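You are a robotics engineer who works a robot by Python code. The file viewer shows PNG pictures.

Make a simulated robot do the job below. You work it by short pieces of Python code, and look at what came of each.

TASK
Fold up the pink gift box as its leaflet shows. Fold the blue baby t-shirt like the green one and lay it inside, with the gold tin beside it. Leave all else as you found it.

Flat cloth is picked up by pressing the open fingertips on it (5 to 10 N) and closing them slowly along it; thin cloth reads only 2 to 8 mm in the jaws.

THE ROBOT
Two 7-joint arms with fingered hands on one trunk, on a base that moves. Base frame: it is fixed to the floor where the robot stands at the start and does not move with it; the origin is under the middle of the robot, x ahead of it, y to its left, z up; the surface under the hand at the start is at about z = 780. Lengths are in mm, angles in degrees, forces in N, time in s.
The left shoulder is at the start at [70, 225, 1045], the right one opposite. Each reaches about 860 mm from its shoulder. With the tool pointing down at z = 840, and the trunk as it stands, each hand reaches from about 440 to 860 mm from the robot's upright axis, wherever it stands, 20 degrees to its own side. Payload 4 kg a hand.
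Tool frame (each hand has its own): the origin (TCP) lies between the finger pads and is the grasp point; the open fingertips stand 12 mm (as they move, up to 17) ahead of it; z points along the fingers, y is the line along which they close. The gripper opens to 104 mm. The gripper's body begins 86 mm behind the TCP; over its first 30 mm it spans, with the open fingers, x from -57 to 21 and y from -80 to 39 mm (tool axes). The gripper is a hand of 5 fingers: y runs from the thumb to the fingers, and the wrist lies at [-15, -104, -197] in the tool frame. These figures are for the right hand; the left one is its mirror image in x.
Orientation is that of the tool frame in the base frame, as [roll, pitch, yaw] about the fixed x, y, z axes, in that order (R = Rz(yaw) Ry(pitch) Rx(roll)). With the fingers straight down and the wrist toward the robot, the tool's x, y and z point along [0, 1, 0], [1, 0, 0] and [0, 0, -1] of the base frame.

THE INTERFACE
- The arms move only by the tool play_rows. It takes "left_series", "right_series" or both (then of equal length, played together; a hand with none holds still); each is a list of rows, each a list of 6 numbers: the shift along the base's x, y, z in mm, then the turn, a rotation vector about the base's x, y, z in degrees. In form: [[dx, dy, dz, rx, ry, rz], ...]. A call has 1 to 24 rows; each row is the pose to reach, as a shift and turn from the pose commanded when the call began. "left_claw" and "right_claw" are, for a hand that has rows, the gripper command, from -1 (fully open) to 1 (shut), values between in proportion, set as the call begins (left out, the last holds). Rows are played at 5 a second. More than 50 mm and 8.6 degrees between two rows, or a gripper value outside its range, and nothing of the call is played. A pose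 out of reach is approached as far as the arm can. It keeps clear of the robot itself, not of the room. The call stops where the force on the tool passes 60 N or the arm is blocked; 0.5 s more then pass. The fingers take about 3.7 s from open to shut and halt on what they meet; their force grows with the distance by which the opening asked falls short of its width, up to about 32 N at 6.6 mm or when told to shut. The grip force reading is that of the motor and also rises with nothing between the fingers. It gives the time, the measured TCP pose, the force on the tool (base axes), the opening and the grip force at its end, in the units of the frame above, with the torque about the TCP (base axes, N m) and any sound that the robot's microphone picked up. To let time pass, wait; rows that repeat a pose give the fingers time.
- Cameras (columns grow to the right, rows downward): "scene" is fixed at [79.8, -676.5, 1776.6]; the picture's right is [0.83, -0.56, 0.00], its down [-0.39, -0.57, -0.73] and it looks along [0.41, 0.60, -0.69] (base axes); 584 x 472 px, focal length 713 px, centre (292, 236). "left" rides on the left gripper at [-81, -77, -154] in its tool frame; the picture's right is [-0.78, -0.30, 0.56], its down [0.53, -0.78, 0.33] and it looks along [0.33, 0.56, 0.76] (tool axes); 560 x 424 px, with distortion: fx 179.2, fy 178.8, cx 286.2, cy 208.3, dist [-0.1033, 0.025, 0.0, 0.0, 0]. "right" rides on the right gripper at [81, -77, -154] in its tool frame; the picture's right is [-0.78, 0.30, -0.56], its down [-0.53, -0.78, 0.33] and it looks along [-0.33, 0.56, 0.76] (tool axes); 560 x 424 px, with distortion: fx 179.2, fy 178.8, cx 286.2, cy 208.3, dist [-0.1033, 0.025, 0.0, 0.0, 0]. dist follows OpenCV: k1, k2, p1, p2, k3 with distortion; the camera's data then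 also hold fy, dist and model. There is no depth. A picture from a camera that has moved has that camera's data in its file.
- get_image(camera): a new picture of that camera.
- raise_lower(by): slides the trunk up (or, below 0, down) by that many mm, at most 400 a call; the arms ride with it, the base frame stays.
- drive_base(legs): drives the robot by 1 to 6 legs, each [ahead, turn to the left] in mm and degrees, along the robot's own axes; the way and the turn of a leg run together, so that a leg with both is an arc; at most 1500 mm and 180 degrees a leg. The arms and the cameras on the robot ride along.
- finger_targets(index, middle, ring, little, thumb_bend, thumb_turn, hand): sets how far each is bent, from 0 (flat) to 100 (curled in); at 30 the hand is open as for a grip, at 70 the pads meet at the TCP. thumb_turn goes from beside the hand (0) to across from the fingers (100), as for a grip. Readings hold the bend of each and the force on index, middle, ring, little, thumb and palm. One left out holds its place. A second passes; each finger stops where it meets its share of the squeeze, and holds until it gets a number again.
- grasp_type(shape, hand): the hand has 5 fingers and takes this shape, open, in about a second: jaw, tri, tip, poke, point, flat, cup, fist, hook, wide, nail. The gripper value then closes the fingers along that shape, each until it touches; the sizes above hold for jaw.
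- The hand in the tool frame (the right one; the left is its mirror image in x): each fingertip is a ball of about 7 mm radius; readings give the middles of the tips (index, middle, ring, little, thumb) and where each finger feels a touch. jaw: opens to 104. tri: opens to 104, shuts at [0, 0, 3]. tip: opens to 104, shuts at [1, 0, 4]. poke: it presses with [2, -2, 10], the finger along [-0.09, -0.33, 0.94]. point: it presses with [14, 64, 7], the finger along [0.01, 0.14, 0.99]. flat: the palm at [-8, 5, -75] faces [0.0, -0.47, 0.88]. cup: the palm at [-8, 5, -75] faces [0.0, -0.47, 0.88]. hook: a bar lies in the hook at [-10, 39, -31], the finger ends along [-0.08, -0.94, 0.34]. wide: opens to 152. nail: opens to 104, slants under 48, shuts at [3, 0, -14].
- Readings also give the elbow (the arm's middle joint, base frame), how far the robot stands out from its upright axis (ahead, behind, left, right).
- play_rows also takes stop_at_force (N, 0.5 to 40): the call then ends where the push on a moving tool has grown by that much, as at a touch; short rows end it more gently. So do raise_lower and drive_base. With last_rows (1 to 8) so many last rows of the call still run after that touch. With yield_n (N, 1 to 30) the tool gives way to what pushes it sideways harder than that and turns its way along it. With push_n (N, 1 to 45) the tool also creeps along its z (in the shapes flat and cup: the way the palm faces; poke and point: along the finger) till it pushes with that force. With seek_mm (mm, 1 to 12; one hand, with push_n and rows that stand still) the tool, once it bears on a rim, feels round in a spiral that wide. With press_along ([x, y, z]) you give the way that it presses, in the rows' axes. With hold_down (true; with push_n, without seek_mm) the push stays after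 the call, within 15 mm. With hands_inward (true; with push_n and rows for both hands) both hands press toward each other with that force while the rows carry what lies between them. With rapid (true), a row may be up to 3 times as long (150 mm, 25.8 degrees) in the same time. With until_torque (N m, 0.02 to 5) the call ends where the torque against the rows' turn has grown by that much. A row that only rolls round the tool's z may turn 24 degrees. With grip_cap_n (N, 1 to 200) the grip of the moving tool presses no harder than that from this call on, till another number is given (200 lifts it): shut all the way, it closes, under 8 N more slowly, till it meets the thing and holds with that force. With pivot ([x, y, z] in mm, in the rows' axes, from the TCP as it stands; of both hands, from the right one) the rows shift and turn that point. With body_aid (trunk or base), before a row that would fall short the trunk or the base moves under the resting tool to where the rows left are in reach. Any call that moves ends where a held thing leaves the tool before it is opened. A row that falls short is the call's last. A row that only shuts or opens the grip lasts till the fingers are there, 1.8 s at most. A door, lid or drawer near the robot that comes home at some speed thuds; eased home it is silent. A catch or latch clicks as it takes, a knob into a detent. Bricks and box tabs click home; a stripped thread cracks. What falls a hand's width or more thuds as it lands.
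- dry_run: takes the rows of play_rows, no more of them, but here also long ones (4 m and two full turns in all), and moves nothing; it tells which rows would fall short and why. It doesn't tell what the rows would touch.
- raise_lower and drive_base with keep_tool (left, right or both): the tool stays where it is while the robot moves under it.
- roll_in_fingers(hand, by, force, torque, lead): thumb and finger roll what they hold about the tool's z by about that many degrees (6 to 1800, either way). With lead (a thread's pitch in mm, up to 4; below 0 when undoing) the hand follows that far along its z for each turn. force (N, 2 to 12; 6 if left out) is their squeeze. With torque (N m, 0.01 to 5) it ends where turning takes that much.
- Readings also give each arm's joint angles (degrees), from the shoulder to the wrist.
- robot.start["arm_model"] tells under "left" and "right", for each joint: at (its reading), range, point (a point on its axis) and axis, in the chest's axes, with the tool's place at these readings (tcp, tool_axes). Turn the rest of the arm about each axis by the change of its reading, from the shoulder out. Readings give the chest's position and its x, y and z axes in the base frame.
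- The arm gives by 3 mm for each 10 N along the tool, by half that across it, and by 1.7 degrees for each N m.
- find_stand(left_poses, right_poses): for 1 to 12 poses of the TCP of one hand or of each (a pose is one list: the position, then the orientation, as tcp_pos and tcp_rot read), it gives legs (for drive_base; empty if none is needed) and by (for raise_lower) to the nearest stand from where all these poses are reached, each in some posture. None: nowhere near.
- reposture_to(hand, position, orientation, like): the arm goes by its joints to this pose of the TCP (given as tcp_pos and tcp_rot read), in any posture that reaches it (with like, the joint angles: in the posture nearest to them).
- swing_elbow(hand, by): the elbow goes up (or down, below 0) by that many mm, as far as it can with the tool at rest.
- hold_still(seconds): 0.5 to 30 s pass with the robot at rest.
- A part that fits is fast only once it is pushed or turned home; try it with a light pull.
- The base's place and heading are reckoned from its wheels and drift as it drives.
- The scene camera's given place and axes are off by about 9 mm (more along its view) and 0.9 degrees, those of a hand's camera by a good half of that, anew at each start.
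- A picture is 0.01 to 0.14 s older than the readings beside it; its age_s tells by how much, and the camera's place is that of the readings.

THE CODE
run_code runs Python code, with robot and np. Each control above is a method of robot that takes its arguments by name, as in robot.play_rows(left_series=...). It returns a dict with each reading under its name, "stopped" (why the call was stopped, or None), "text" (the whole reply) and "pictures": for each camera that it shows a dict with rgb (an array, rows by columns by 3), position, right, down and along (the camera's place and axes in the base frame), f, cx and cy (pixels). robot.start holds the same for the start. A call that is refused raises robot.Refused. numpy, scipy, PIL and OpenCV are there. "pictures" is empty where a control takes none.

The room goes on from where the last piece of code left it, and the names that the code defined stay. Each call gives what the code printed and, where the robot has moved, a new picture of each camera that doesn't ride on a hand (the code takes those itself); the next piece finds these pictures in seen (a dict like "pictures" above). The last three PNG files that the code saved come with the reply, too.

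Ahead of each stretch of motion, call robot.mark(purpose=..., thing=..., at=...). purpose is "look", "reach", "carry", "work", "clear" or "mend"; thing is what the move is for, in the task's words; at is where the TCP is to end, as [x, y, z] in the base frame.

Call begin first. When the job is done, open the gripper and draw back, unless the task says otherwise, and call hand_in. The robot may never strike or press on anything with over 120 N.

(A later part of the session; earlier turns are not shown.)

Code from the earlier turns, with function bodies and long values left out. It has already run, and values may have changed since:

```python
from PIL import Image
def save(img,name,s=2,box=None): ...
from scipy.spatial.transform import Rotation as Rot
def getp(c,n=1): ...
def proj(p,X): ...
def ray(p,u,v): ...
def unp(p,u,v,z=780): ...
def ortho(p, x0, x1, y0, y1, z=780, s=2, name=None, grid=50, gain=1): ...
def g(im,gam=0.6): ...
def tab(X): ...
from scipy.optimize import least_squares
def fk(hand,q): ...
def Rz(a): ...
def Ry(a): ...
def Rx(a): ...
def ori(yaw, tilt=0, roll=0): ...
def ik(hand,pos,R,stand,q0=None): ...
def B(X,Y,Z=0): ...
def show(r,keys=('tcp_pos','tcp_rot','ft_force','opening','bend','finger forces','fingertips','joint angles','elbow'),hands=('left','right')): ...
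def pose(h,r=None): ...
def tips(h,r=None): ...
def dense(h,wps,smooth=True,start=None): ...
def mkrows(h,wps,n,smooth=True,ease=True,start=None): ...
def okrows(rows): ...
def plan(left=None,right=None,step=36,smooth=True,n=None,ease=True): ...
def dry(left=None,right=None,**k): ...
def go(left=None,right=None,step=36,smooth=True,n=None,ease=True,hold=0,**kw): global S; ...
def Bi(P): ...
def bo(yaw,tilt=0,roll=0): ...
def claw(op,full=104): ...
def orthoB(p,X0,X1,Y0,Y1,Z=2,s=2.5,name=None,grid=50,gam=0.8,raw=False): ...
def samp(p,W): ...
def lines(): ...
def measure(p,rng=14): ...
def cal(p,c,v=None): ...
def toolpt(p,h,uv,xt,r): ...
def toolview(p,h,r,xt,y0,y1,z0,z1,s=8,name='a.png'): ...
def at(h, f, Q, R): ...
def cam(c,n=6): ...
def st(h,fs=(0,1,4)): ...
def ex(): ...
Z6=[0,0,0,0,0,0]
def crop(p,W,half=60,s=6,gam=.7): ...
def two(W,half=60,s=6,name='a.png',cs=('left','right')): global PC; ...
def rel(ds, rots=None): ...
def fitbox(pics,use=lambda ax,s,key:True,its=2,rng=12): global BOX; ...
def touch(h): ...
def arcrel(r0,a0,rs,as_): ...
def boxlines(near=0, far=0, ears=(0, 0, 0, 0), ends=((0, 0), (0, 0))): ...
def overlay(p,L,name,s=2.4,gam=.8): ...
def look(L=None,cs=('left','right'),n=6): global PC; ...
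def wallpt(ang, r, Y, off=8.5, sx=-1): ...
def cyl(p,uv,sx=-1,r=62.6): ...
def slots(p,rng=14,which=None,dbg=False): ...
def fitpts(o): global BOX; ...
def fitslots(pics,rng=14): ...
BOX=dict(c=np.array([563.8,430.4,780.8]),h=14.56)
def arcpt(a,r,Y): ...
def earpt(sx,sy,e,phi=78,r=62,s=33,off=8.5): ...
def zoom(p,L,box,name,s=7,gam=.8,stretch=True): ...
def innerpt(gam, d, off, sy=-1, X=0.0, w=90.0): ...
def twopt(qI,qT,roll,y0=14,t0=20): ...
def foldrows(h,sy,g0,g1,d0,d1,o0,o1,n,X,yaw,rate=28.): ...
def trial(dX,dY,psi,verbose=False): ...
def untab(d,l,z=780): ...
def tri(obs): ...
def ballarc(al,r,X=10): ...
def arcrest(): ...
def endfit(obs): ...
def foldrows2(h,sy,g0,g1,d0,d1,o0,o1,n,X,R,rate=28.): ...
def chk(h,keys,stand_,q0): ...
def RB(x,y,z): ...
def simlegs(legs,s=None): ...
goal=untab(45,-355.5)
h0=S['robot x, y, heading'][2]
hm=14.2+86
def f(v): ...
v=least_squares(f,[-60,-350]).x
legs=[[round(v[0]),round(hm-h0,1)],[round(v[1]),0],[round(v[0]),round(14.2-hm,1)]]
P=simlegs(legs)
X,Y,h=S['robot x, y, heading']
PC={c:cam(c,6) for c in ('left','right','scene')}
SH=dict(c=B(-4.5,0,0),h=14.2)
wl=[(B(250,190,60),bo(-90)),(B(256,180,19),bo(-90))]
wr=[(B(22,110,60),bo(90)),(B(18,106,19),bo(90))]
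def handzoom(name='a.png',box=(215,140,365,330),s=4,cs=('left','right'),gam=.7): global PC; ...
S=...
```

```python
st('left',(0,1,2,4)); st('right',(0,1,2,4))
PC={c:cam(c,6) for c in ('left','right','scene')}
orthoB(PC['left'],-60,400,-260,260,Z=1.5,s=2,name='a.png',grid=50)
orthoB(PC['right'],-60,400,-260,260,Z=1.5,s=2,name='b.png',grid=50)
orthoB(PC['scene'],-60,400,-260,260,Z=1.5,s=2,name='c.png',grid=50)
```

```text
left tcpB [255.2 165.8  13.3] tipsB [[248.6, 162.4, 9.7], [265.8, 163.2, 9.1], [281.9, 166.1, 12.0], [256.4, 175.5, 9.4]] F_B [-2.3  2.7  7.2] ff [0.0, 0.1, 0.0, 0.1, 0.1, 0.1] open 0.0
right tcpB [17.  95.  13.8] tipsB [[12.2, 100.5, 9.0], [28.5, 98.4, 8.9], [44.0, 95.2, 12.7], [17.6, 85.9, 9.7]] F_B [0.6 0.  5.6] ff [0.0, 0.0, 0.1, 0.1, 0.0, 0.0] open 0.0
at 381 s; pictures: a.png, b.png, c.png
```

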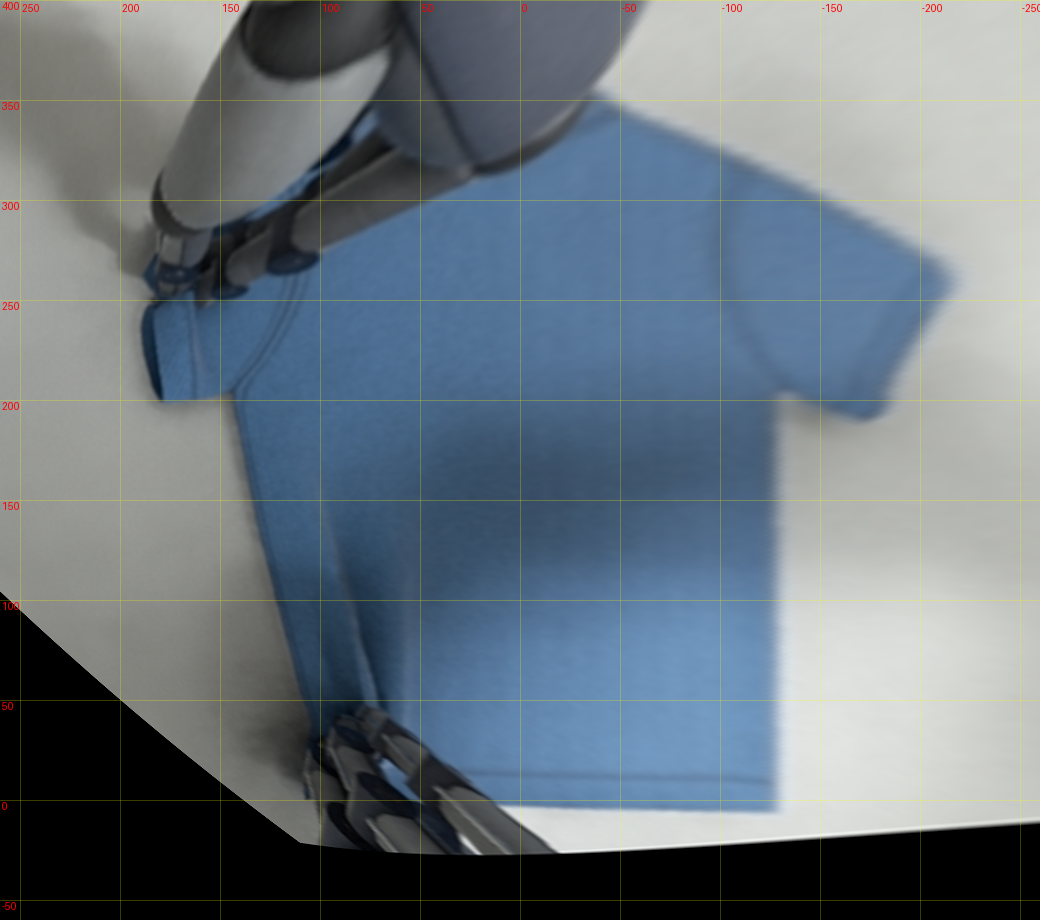

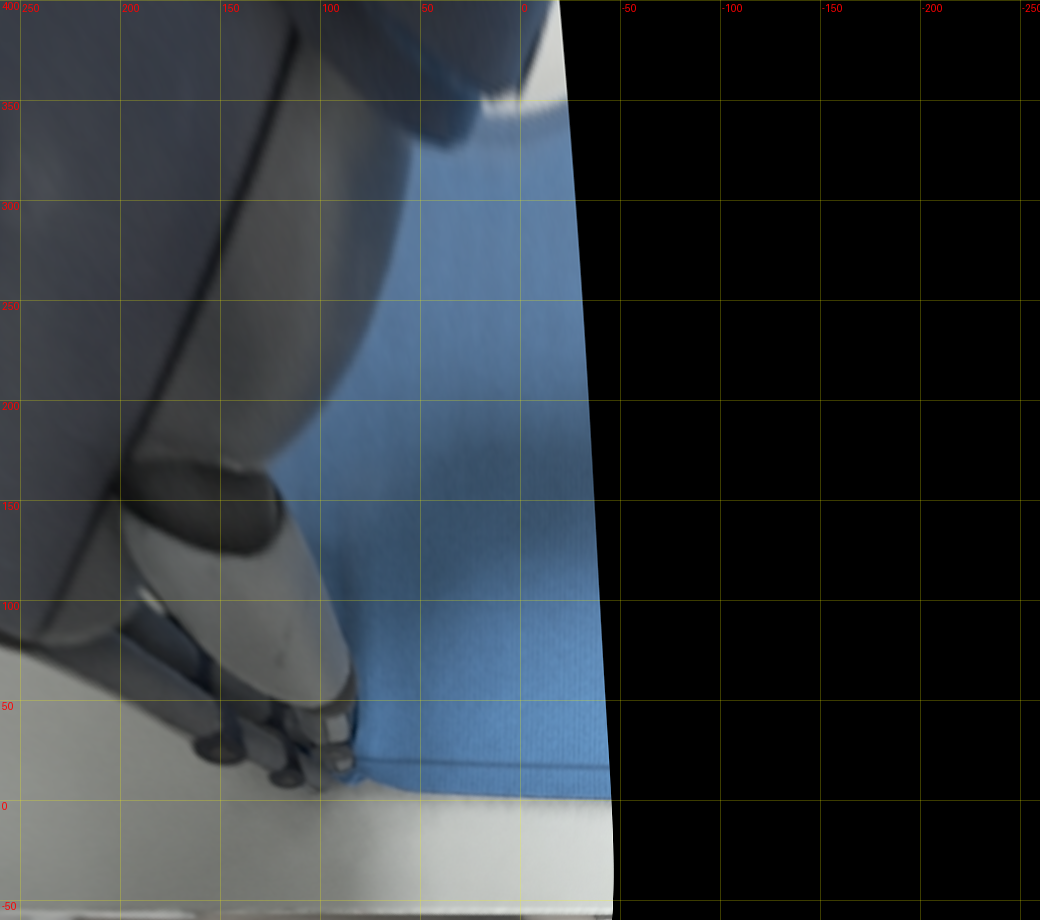

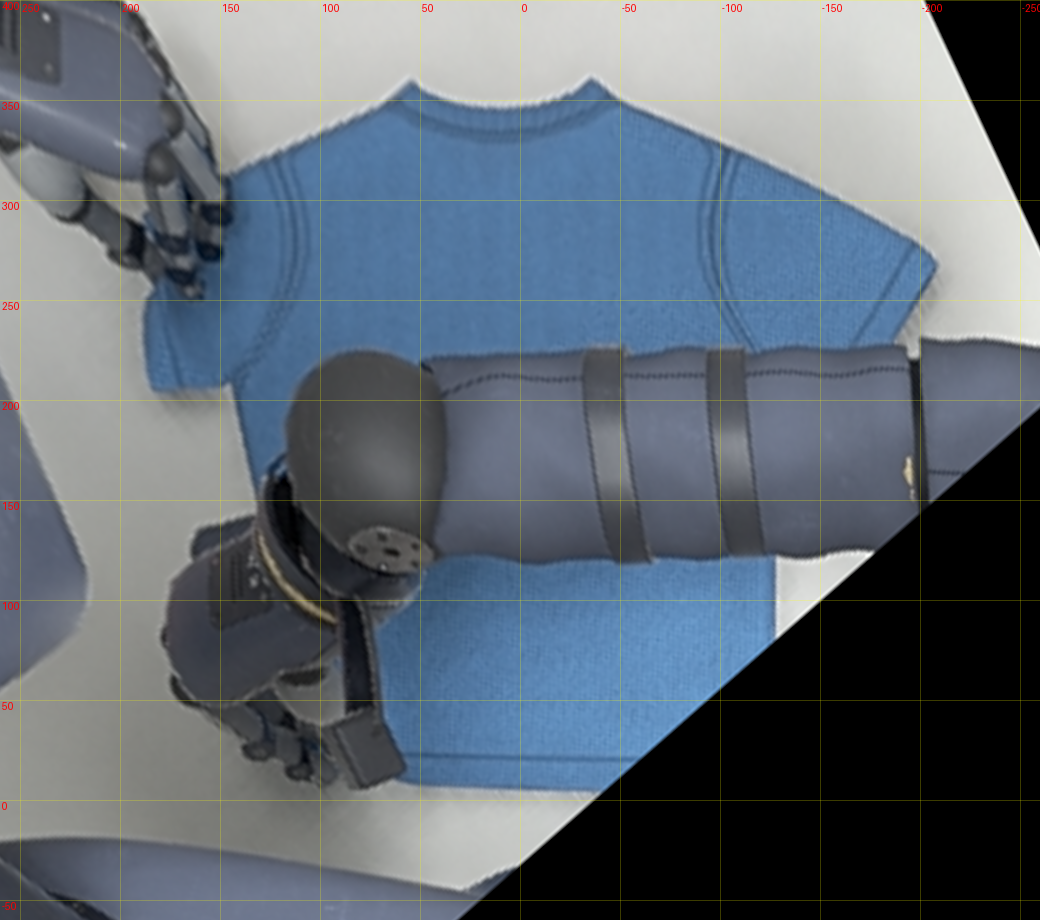

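```python
wl=[(B(256,y,z),bo(-90,t)) for y,z,t in [(161,30,0),(146,55,-2),(118,80,-5),(81,90,-8),(42,77,-11),(14,48,-14),(-3,22,-15)]]
wr=[(B(18,y,z),bo(90,t)) for y,z,t in [(94.5,18,2),(93,23,6),(89,28,12),(82,31,19),(75,29,26),(69,25,32),(65,21,36)]]
def sync(wl,wr,n):
    # rows with the k-th waypoints of both hands reached together
    from scipy.interpolate import PchipInterpolator
    out={}
    for h,w in (('left',wl),('right',wr)):
        if w is None: continue
        p0,R0=pose(h); Q=np.array([np.zeros(6)]+[np.r_[p-p0,np.degrees(Rot.from_matrix(R@R0.T).as_rotvec())] for p,R in w])
        f=np.arange(1,n+1)/n; f=0.5*f+0.5*f*f*(3-2*f)
        out[h+'_series']=PchipInterpolator(np.linspace(0,1,len(Q)),Q)(f).round(2).tolist()
    return out
rows=sync(wl,wr,17)
print(robot.dry_run(**rows)['text'][:300])
r1={k:v[:8] for k,v in rows.items()}
S=robot.play_rows(**r1); ex(); st('left',(0,4)); st('right',(0,4))
PC={c:cam(c,4) for c in ('left','right')}
overlay(PC['left'],[],'a.png'); overlay(PC['right'],[],'b.png')
```

```text
every row is in reach
left fingertips at the last pose, as now bent (base frame): [[704.0, -194.0, 793.0], [718.0, -190.0, 793.0], [734.0, -184.0, 796.0], [750.0, -186.0, 808.0], [706.0, -180.0, 796.0]]
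right fingertips at the last pose, as now bent (base frame): [[451.0, -183.0, 796.0], [471.0, -17
  t 383.0 stopped: None | 
left tcpB [256.3 109.1  79.1] tipsB [[251.2, 106.0, 74.8], [257.4, 117.7, 76.8]] F_B [ 0.3  0.2 -1. ] ff [0.0, 0.1, 0.1, 0.0, 0.0, 0.0] open 0.0
right tcpB [18.9 86.2 25.5] tipsB [[11.2, 90.0, 22.0], [19.5, 83.2, 21.9]] F_B [-0.2  0.8 -0.4] ff [0.0, 0.0, 0.0, 0.0, 0.0, 0.0] open 0.0
at 383 s; pictures: scene, a.png, b.png
```

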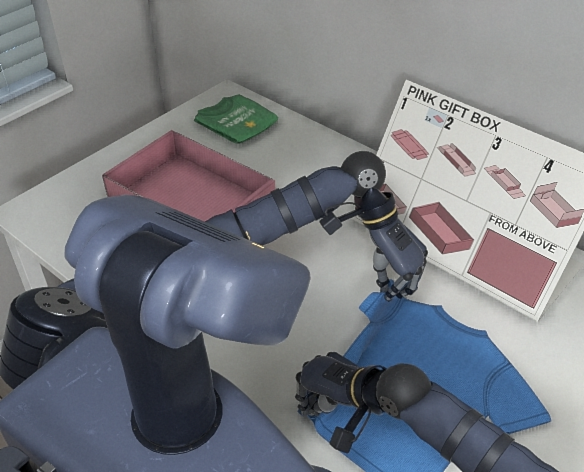

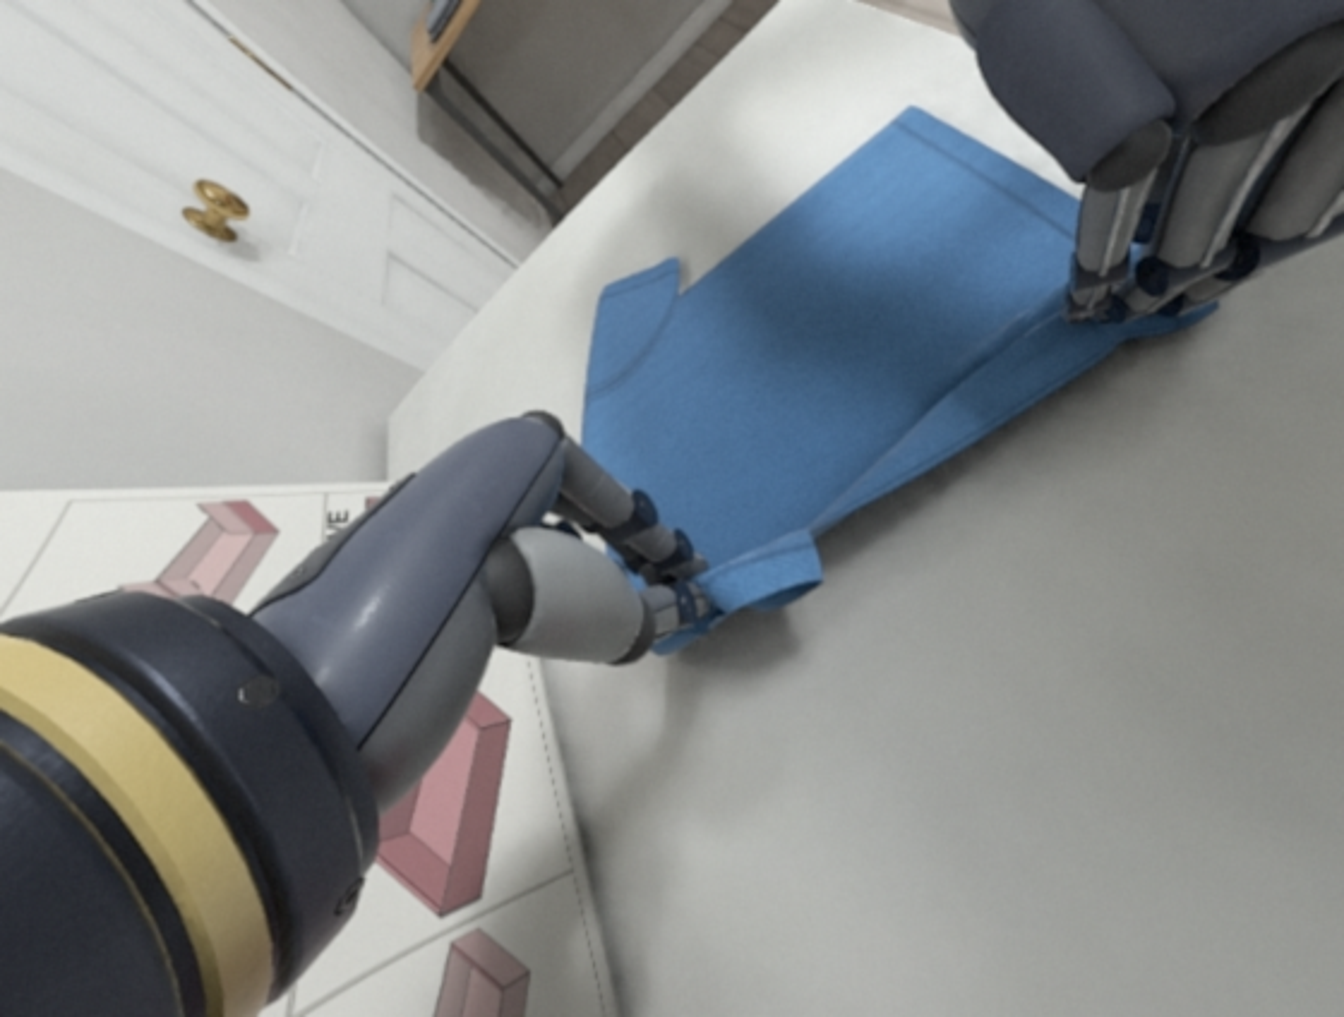

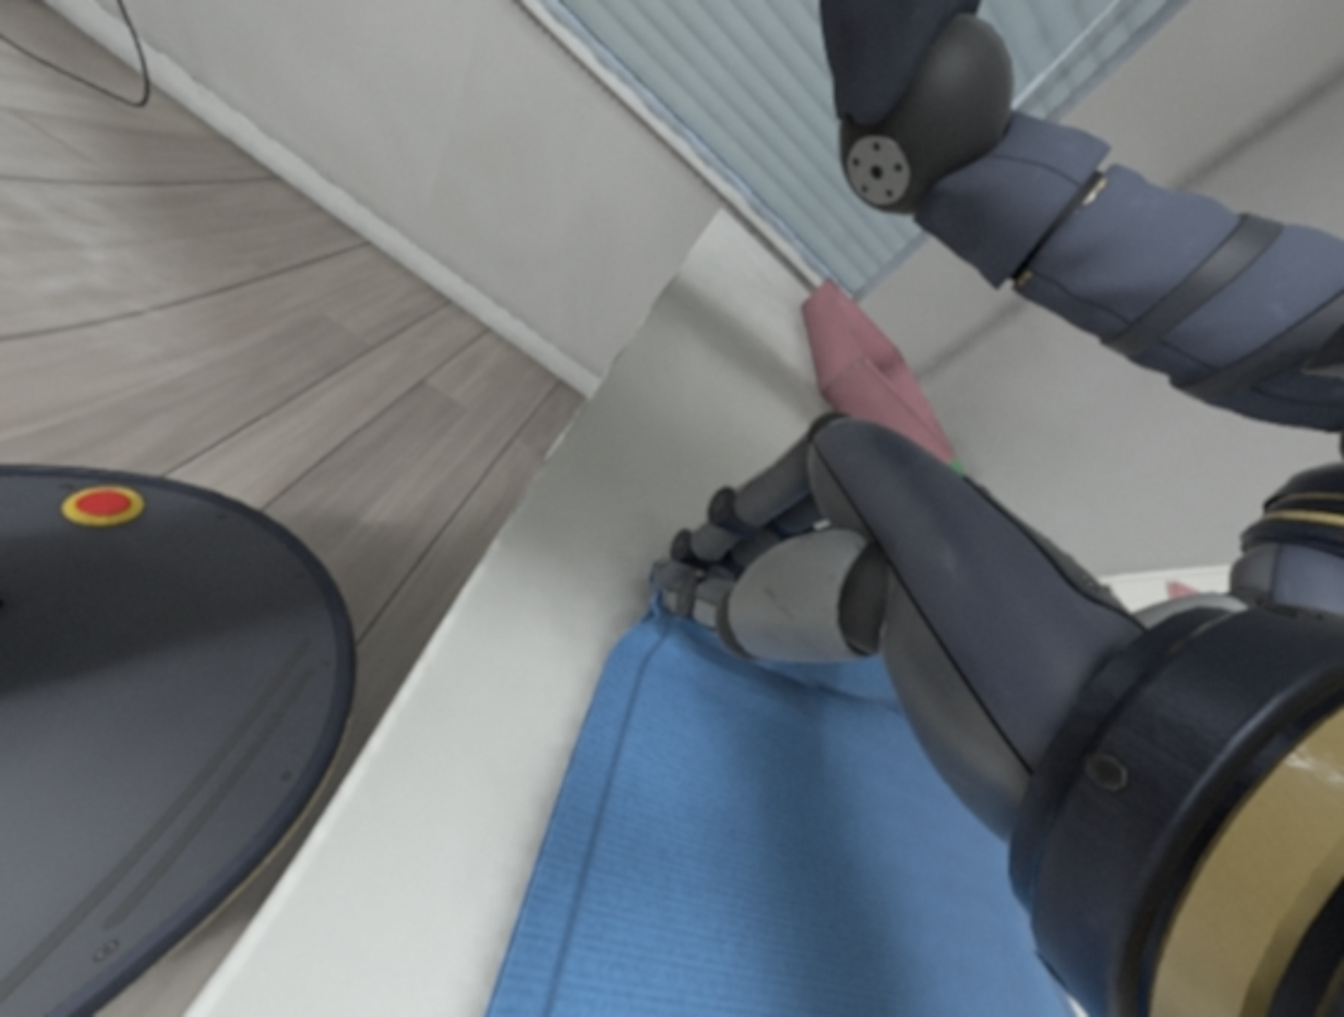

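```python
def hit(p,u,v,zs=(2,10,20,30)):
    o=Bi(p['position']); d=ray(p,u,v)@Rz(BOX['h']); return [(o+d*(z-o[2])/d[2]).round().tolist() for z in zs]
for uv in [(1218,305),(1195,330),(1125,340),(1000,425),(826,535)]: print(uv,hit(PC['left'],uv[0]/2.4,uv[1]/2.4))
PC={c:cam(c,8) for c in ('left','right','scene')}
zoom(PC['left'],[],(320,70,530,240),'a.png',s=6,stretch=False,gam=.65)
zoom(PC['scene'],[],(270,270,450,460),'b.png',s=6,stretch=False,gam=.7)
```

```text
(1218, 305) [[7.0, 105.0, 2.0], [13.0, 107.0, 10.0], [20.0, 110.0, 20.0], [28.0, 113.0, 30.0]]
(1195, 330) [[19.0, 109.0, 2.0], [25.0, 111.0, 10.0], [31.0, 114.0, 20.0], [38.0, 117.0, 30.0]]
(1125, 340) [[38.0, 97.0, 2.0], [43.0, 100.0, 10.0], [49.0, 103.0, 20.0], [55.0, 106.0, 30.0]]
(1000, 425) [[102.0, 100.0, 2.0], [105.0, 103.0, 10.0], [108.0, 106.0, 20.0], [111.0, 109.0, 30.0]]
(826, 535) [[203.0, 103.0, 2.0], [202.0, 105.0, 10.0], [201.0, 108.0, 20.0], [200.0, 111.0, 30.0]]
at 383 s; pictures: a.png, b.png
```

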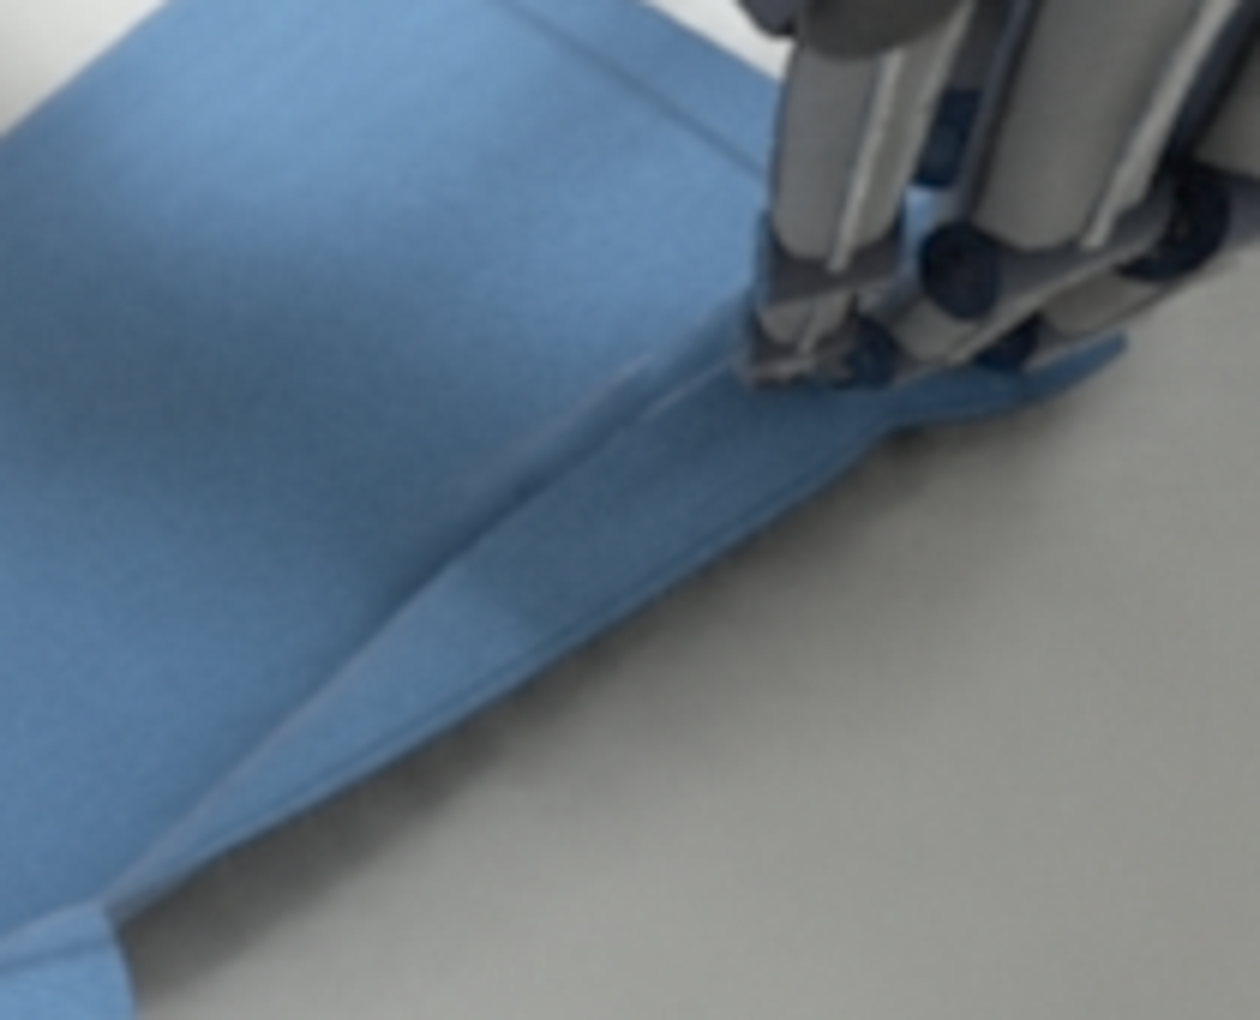

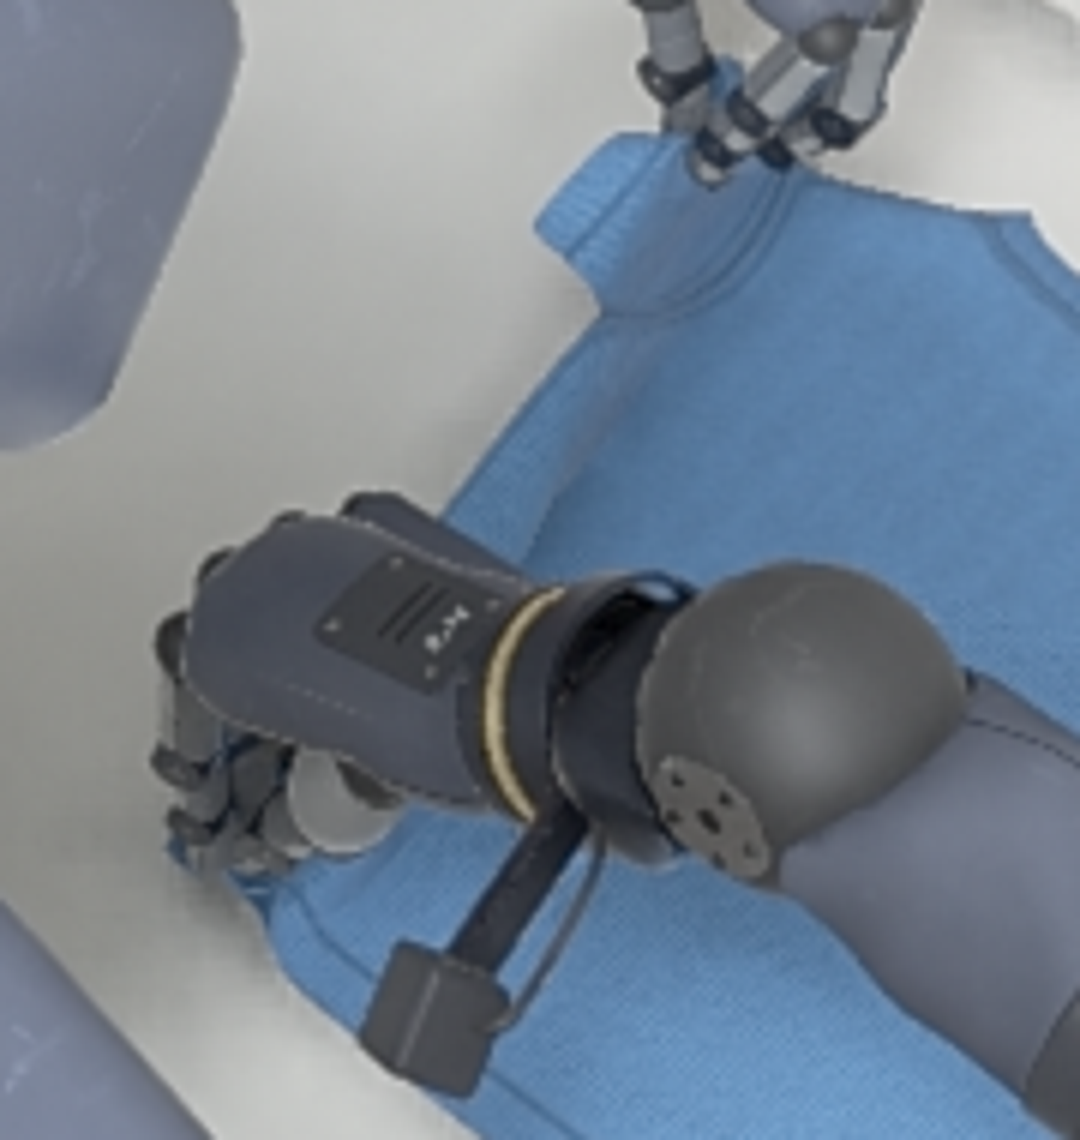

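```python
wl=[(B(256,y,z),bo(-90,t)) for y,z,t in [(81,89,-8),(55,82,-10),(32,67,-12),(13,46,-14),(-3,23,-15)]]
wr=[(B(18,y,z),bo(90,t)) for y,z,t in [(81,31,22),(75,33,29),(70,32,35),(65,29,41),(61,26,46)]]
rows=sync(wl,wr,10)
print(robot.dry_run(**rows)['text'][:100])
S=robot.play_rows(**rows); ex(); st('left',(0,4)); st('right',(0,4)); print(S['right_elbow'],S['left_elbow'])
PC={c:cam(c,5) for c in ('left','right','scene')}
overlay(PC['left'],[],'a.png'); overlay(PC['right'],[],'b.png')
zoom(PC['scene'],[],(270,250,570,472),'c.png',s=4,stretch=False,gam=.7)
```

```text
every row is in reach
left fingertips at the last pose, as now bent (base frame): [[703.0, -194.0, 7
  t 385.6 stopped: None | 
left tcpB [256.1  -2.8  22.5] tipsB [[251.0, -5.3, 17.7], [257.2, 6.0, 21.5]] F_B [0.7 0.7 0.3] ff [0.0, 0.1, 0.1, 0.0, 0.1, 0.1] open 0.0
right tcpB [18.4 60.8 25.9] tipsB [[10.7, 64.8, 23.9], [19.0, 60.3, 21.3]] F_B [-1.4  1.   0.6] ff [0.0, 0.0, 0.0, 0.0, 0.0, 0.0] open 0.0
[456.0, -691.0, 906.0] [426.0, -17.0, 988.0]
at 386 s; pictures: scene, a.png, b.png, c.png
```

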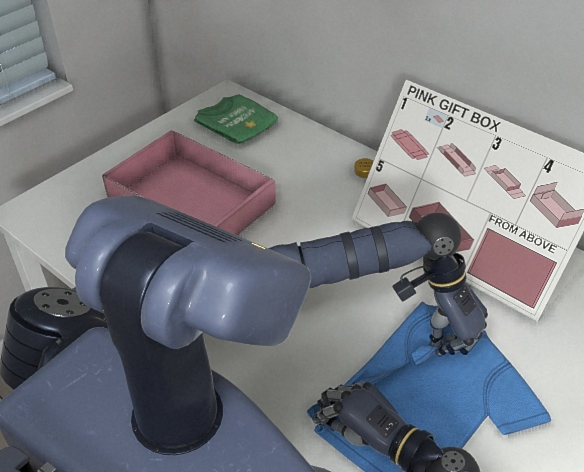

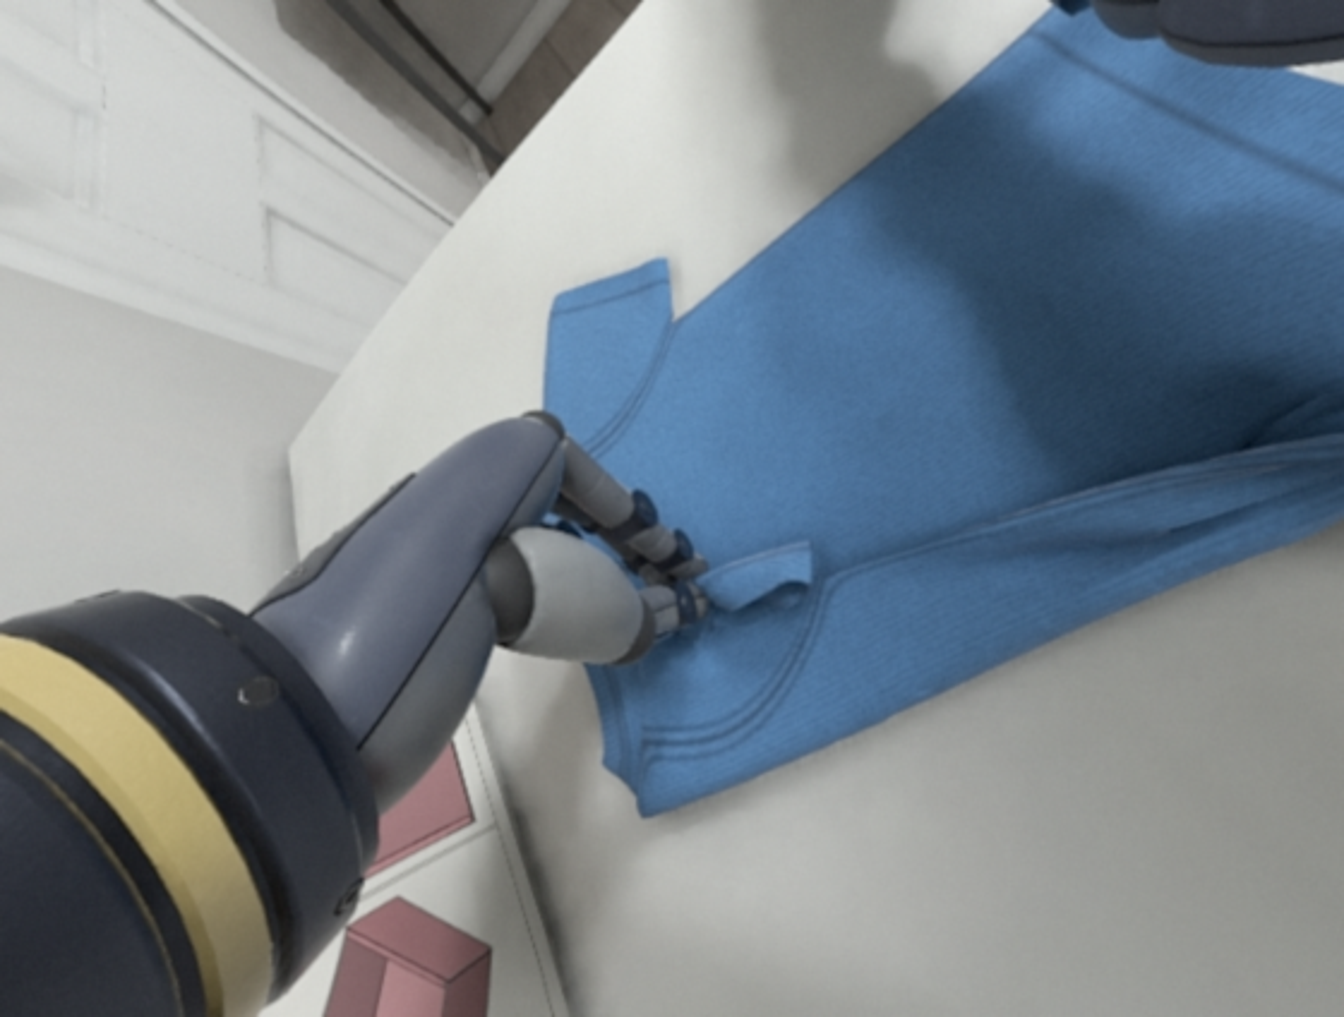

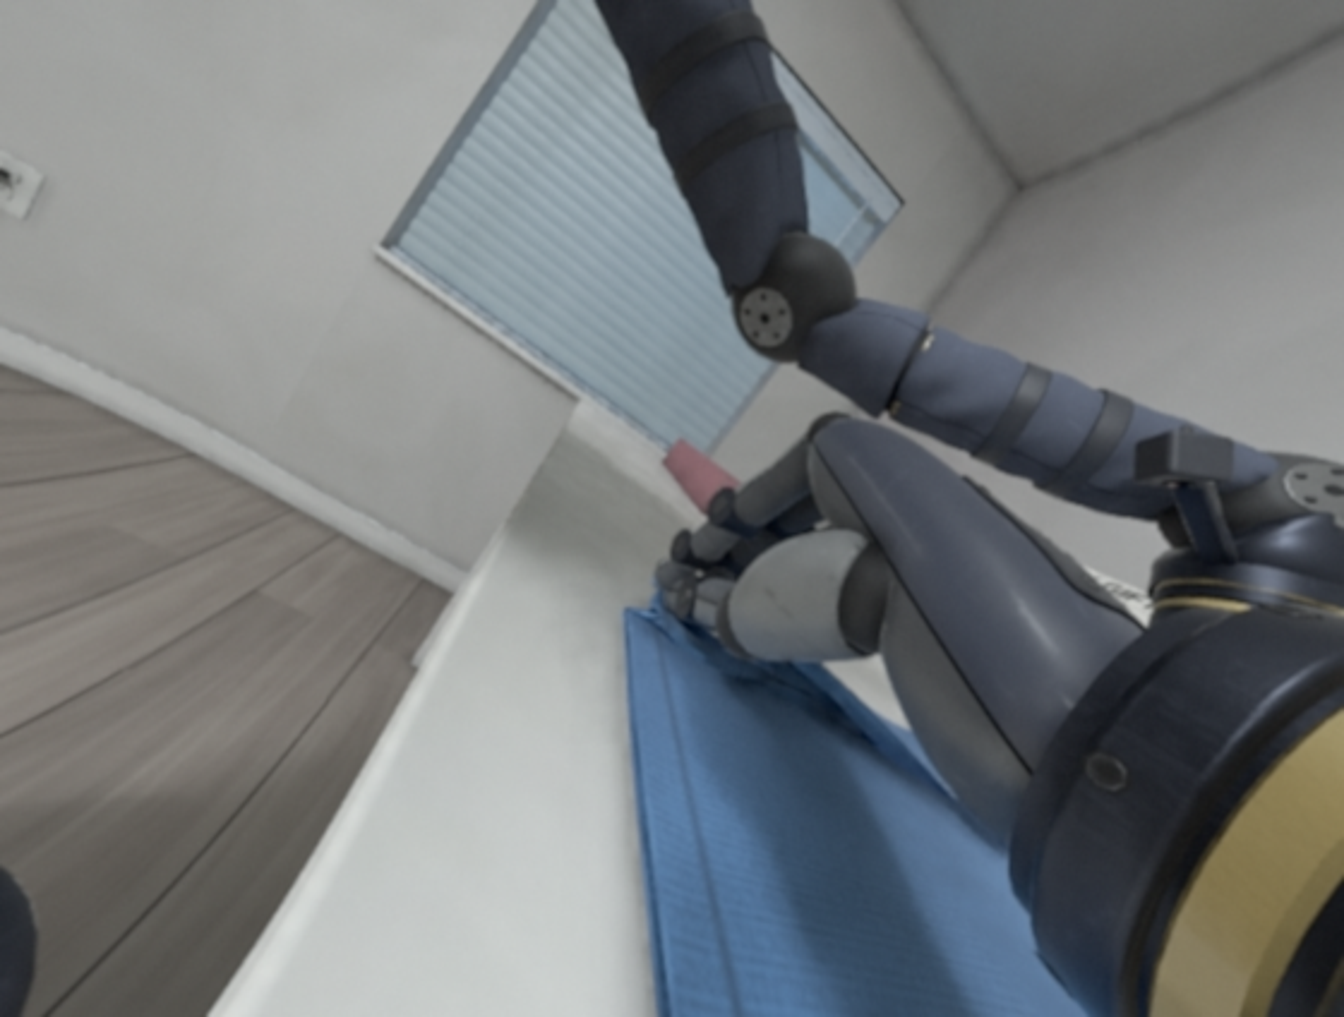

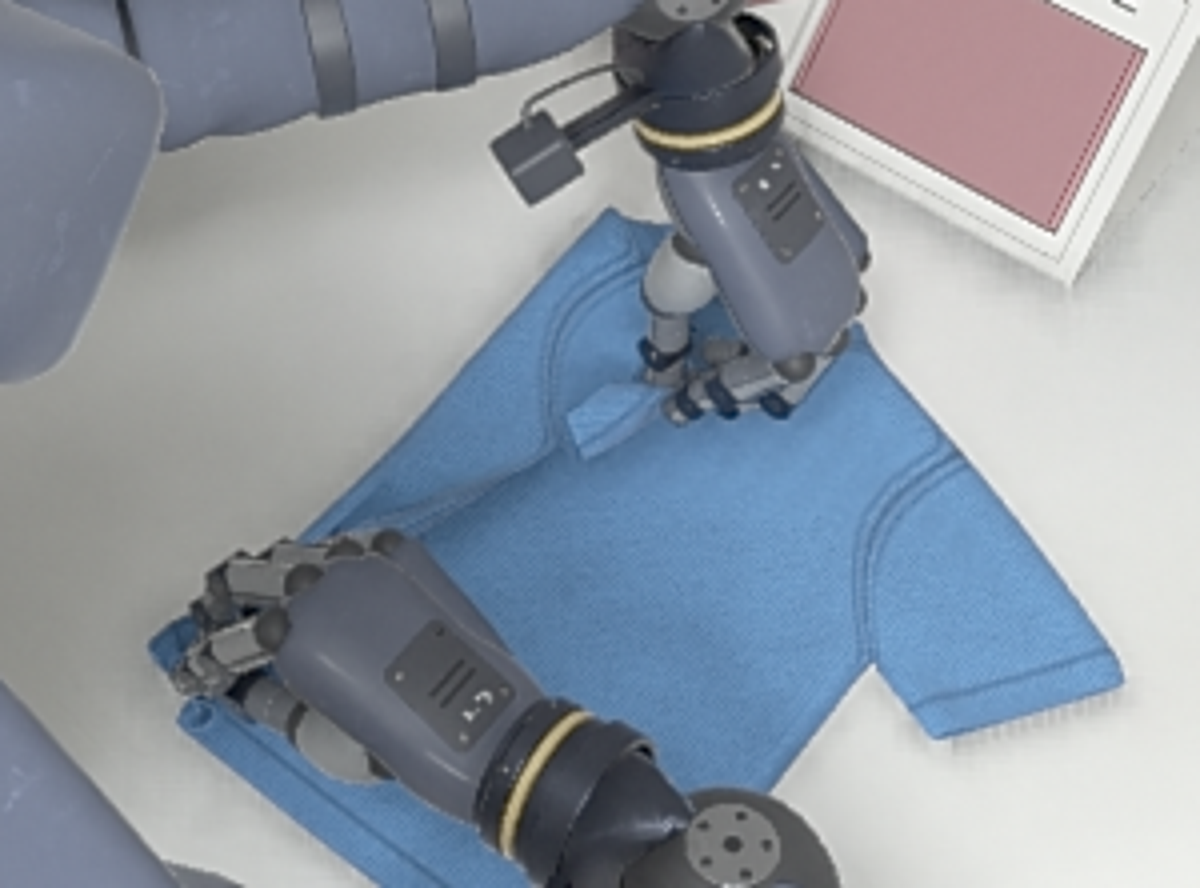

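```python
def orthos(cs=('left','scene'),Z=4,X0=-40,X1=400,Y0=-240,Y1=160,s=1.7,name='a.png',grid=25,take=True):
    global PC
    if take: PC={c:cam(c,6) for c in set(cs)}
    ims=[orthoB(PC[c],X0,X1,Y0,Y1,Z=Z,s=s,grid=grid) for c in cs]
    o=Image.new('RGB',(sum(i.width for i in ims),ims[0].height))
    for k,i in enumerate(ims): o.paste(i,(k*i.width,0))
    o.save(name)
orthos(take=False,s=2)
print(hit(PC['right'],627/2.4,607/2.4,(2,5,8)),hit(PC['scene'],270+180/4,250+718/4,(2,5,8)),hit(PC['scene'],270+150/4,250+650/4,(10,20,30,40)))
```

```text
[[3.0, 65.0, 2.0], [1.0, 59.0, 5.0], [-2.0, 52.0, 8.0]] [[8.0, 63.0, 2.0], [7.0, 62.0, 5.0], [5.0, 60.0, 8.0]] [[20.0, 88.0, 10.0], [15.0, 84.0, 20.0], [10.0, 80.0, 30.0], [5.0, 76.0, 40.0]]
at 386 s; pictures: a.png
```

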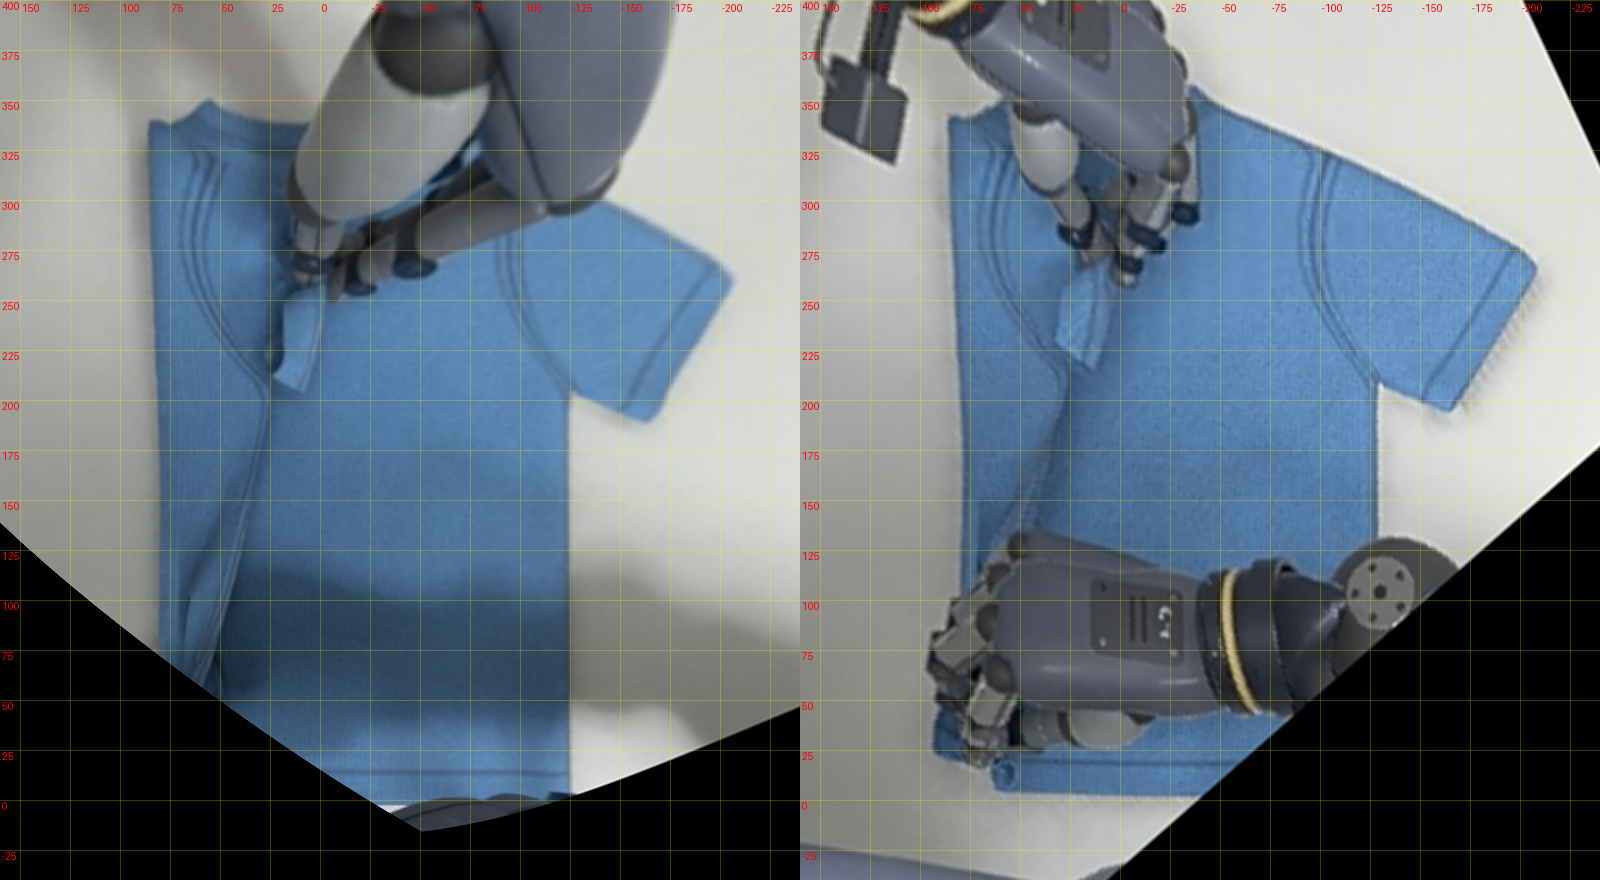

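```python
robot.mark(purpose='clear',thing='blue baby t-shirt: left side',at=B(256,-60,70).tolist())
wl=[(B(256,y,z),bo(-90,t)) for y,z,t in [(-4,22,-15),(-8,21,-14),(-22,20,-11),(-42,22,-8),(-60,45,-4),(-66,80,0)]]
wr=[(B(18,y,z),bo(90,t)) for y,z,t in [(56,26,46),(53,30,45),(44,34,40),(25,38,32),(0,50,22),(-30,80,12)]]
rows=sync(wl,wr,13)
print(robot.dry_run(**rows)['text'][:100])
S=robot.play_rows(**rows,left_claw=claw(30),right_claw=claw(30)); ex(); st('left',(0,4)); st('right',(0,4))
orthos(cs=('right','scene'),s=2)
zoom(PC['scene'],[],(270,250,570,472),'c.png',s=4,stretch=False,gam=.7); overlay(PC['right'],[],'b.png')
```

```text
every row is in reach
left fingertips at the last pose, as now bent (base frame): [[719.0, -256.0, 8
  t 388.6 stopped: None | 
left tcpB [256.3 -65.7  80. ] tipsB [[250.1, -88.1, 75.6], [256.6, -43.8, 77.1]] F_B [-0.5 -0.1 -1. ] ff [0.0, 0.0, 0.0, 0.1, 0.1, 0.0] open 30.5
right tcpB [ 16.7 -30.   79.6] tipsB [[10.4, -7.6, 80.5], [16.6, -52.2, 71.2]] F_B [-0.8 -0.1 -2. ] ff [0.1, 0.0, 0.0, 0.0, 0.0, 0.0] open 30.5
at 389 s; pictures: scene, a.png, c.png, b.png
```

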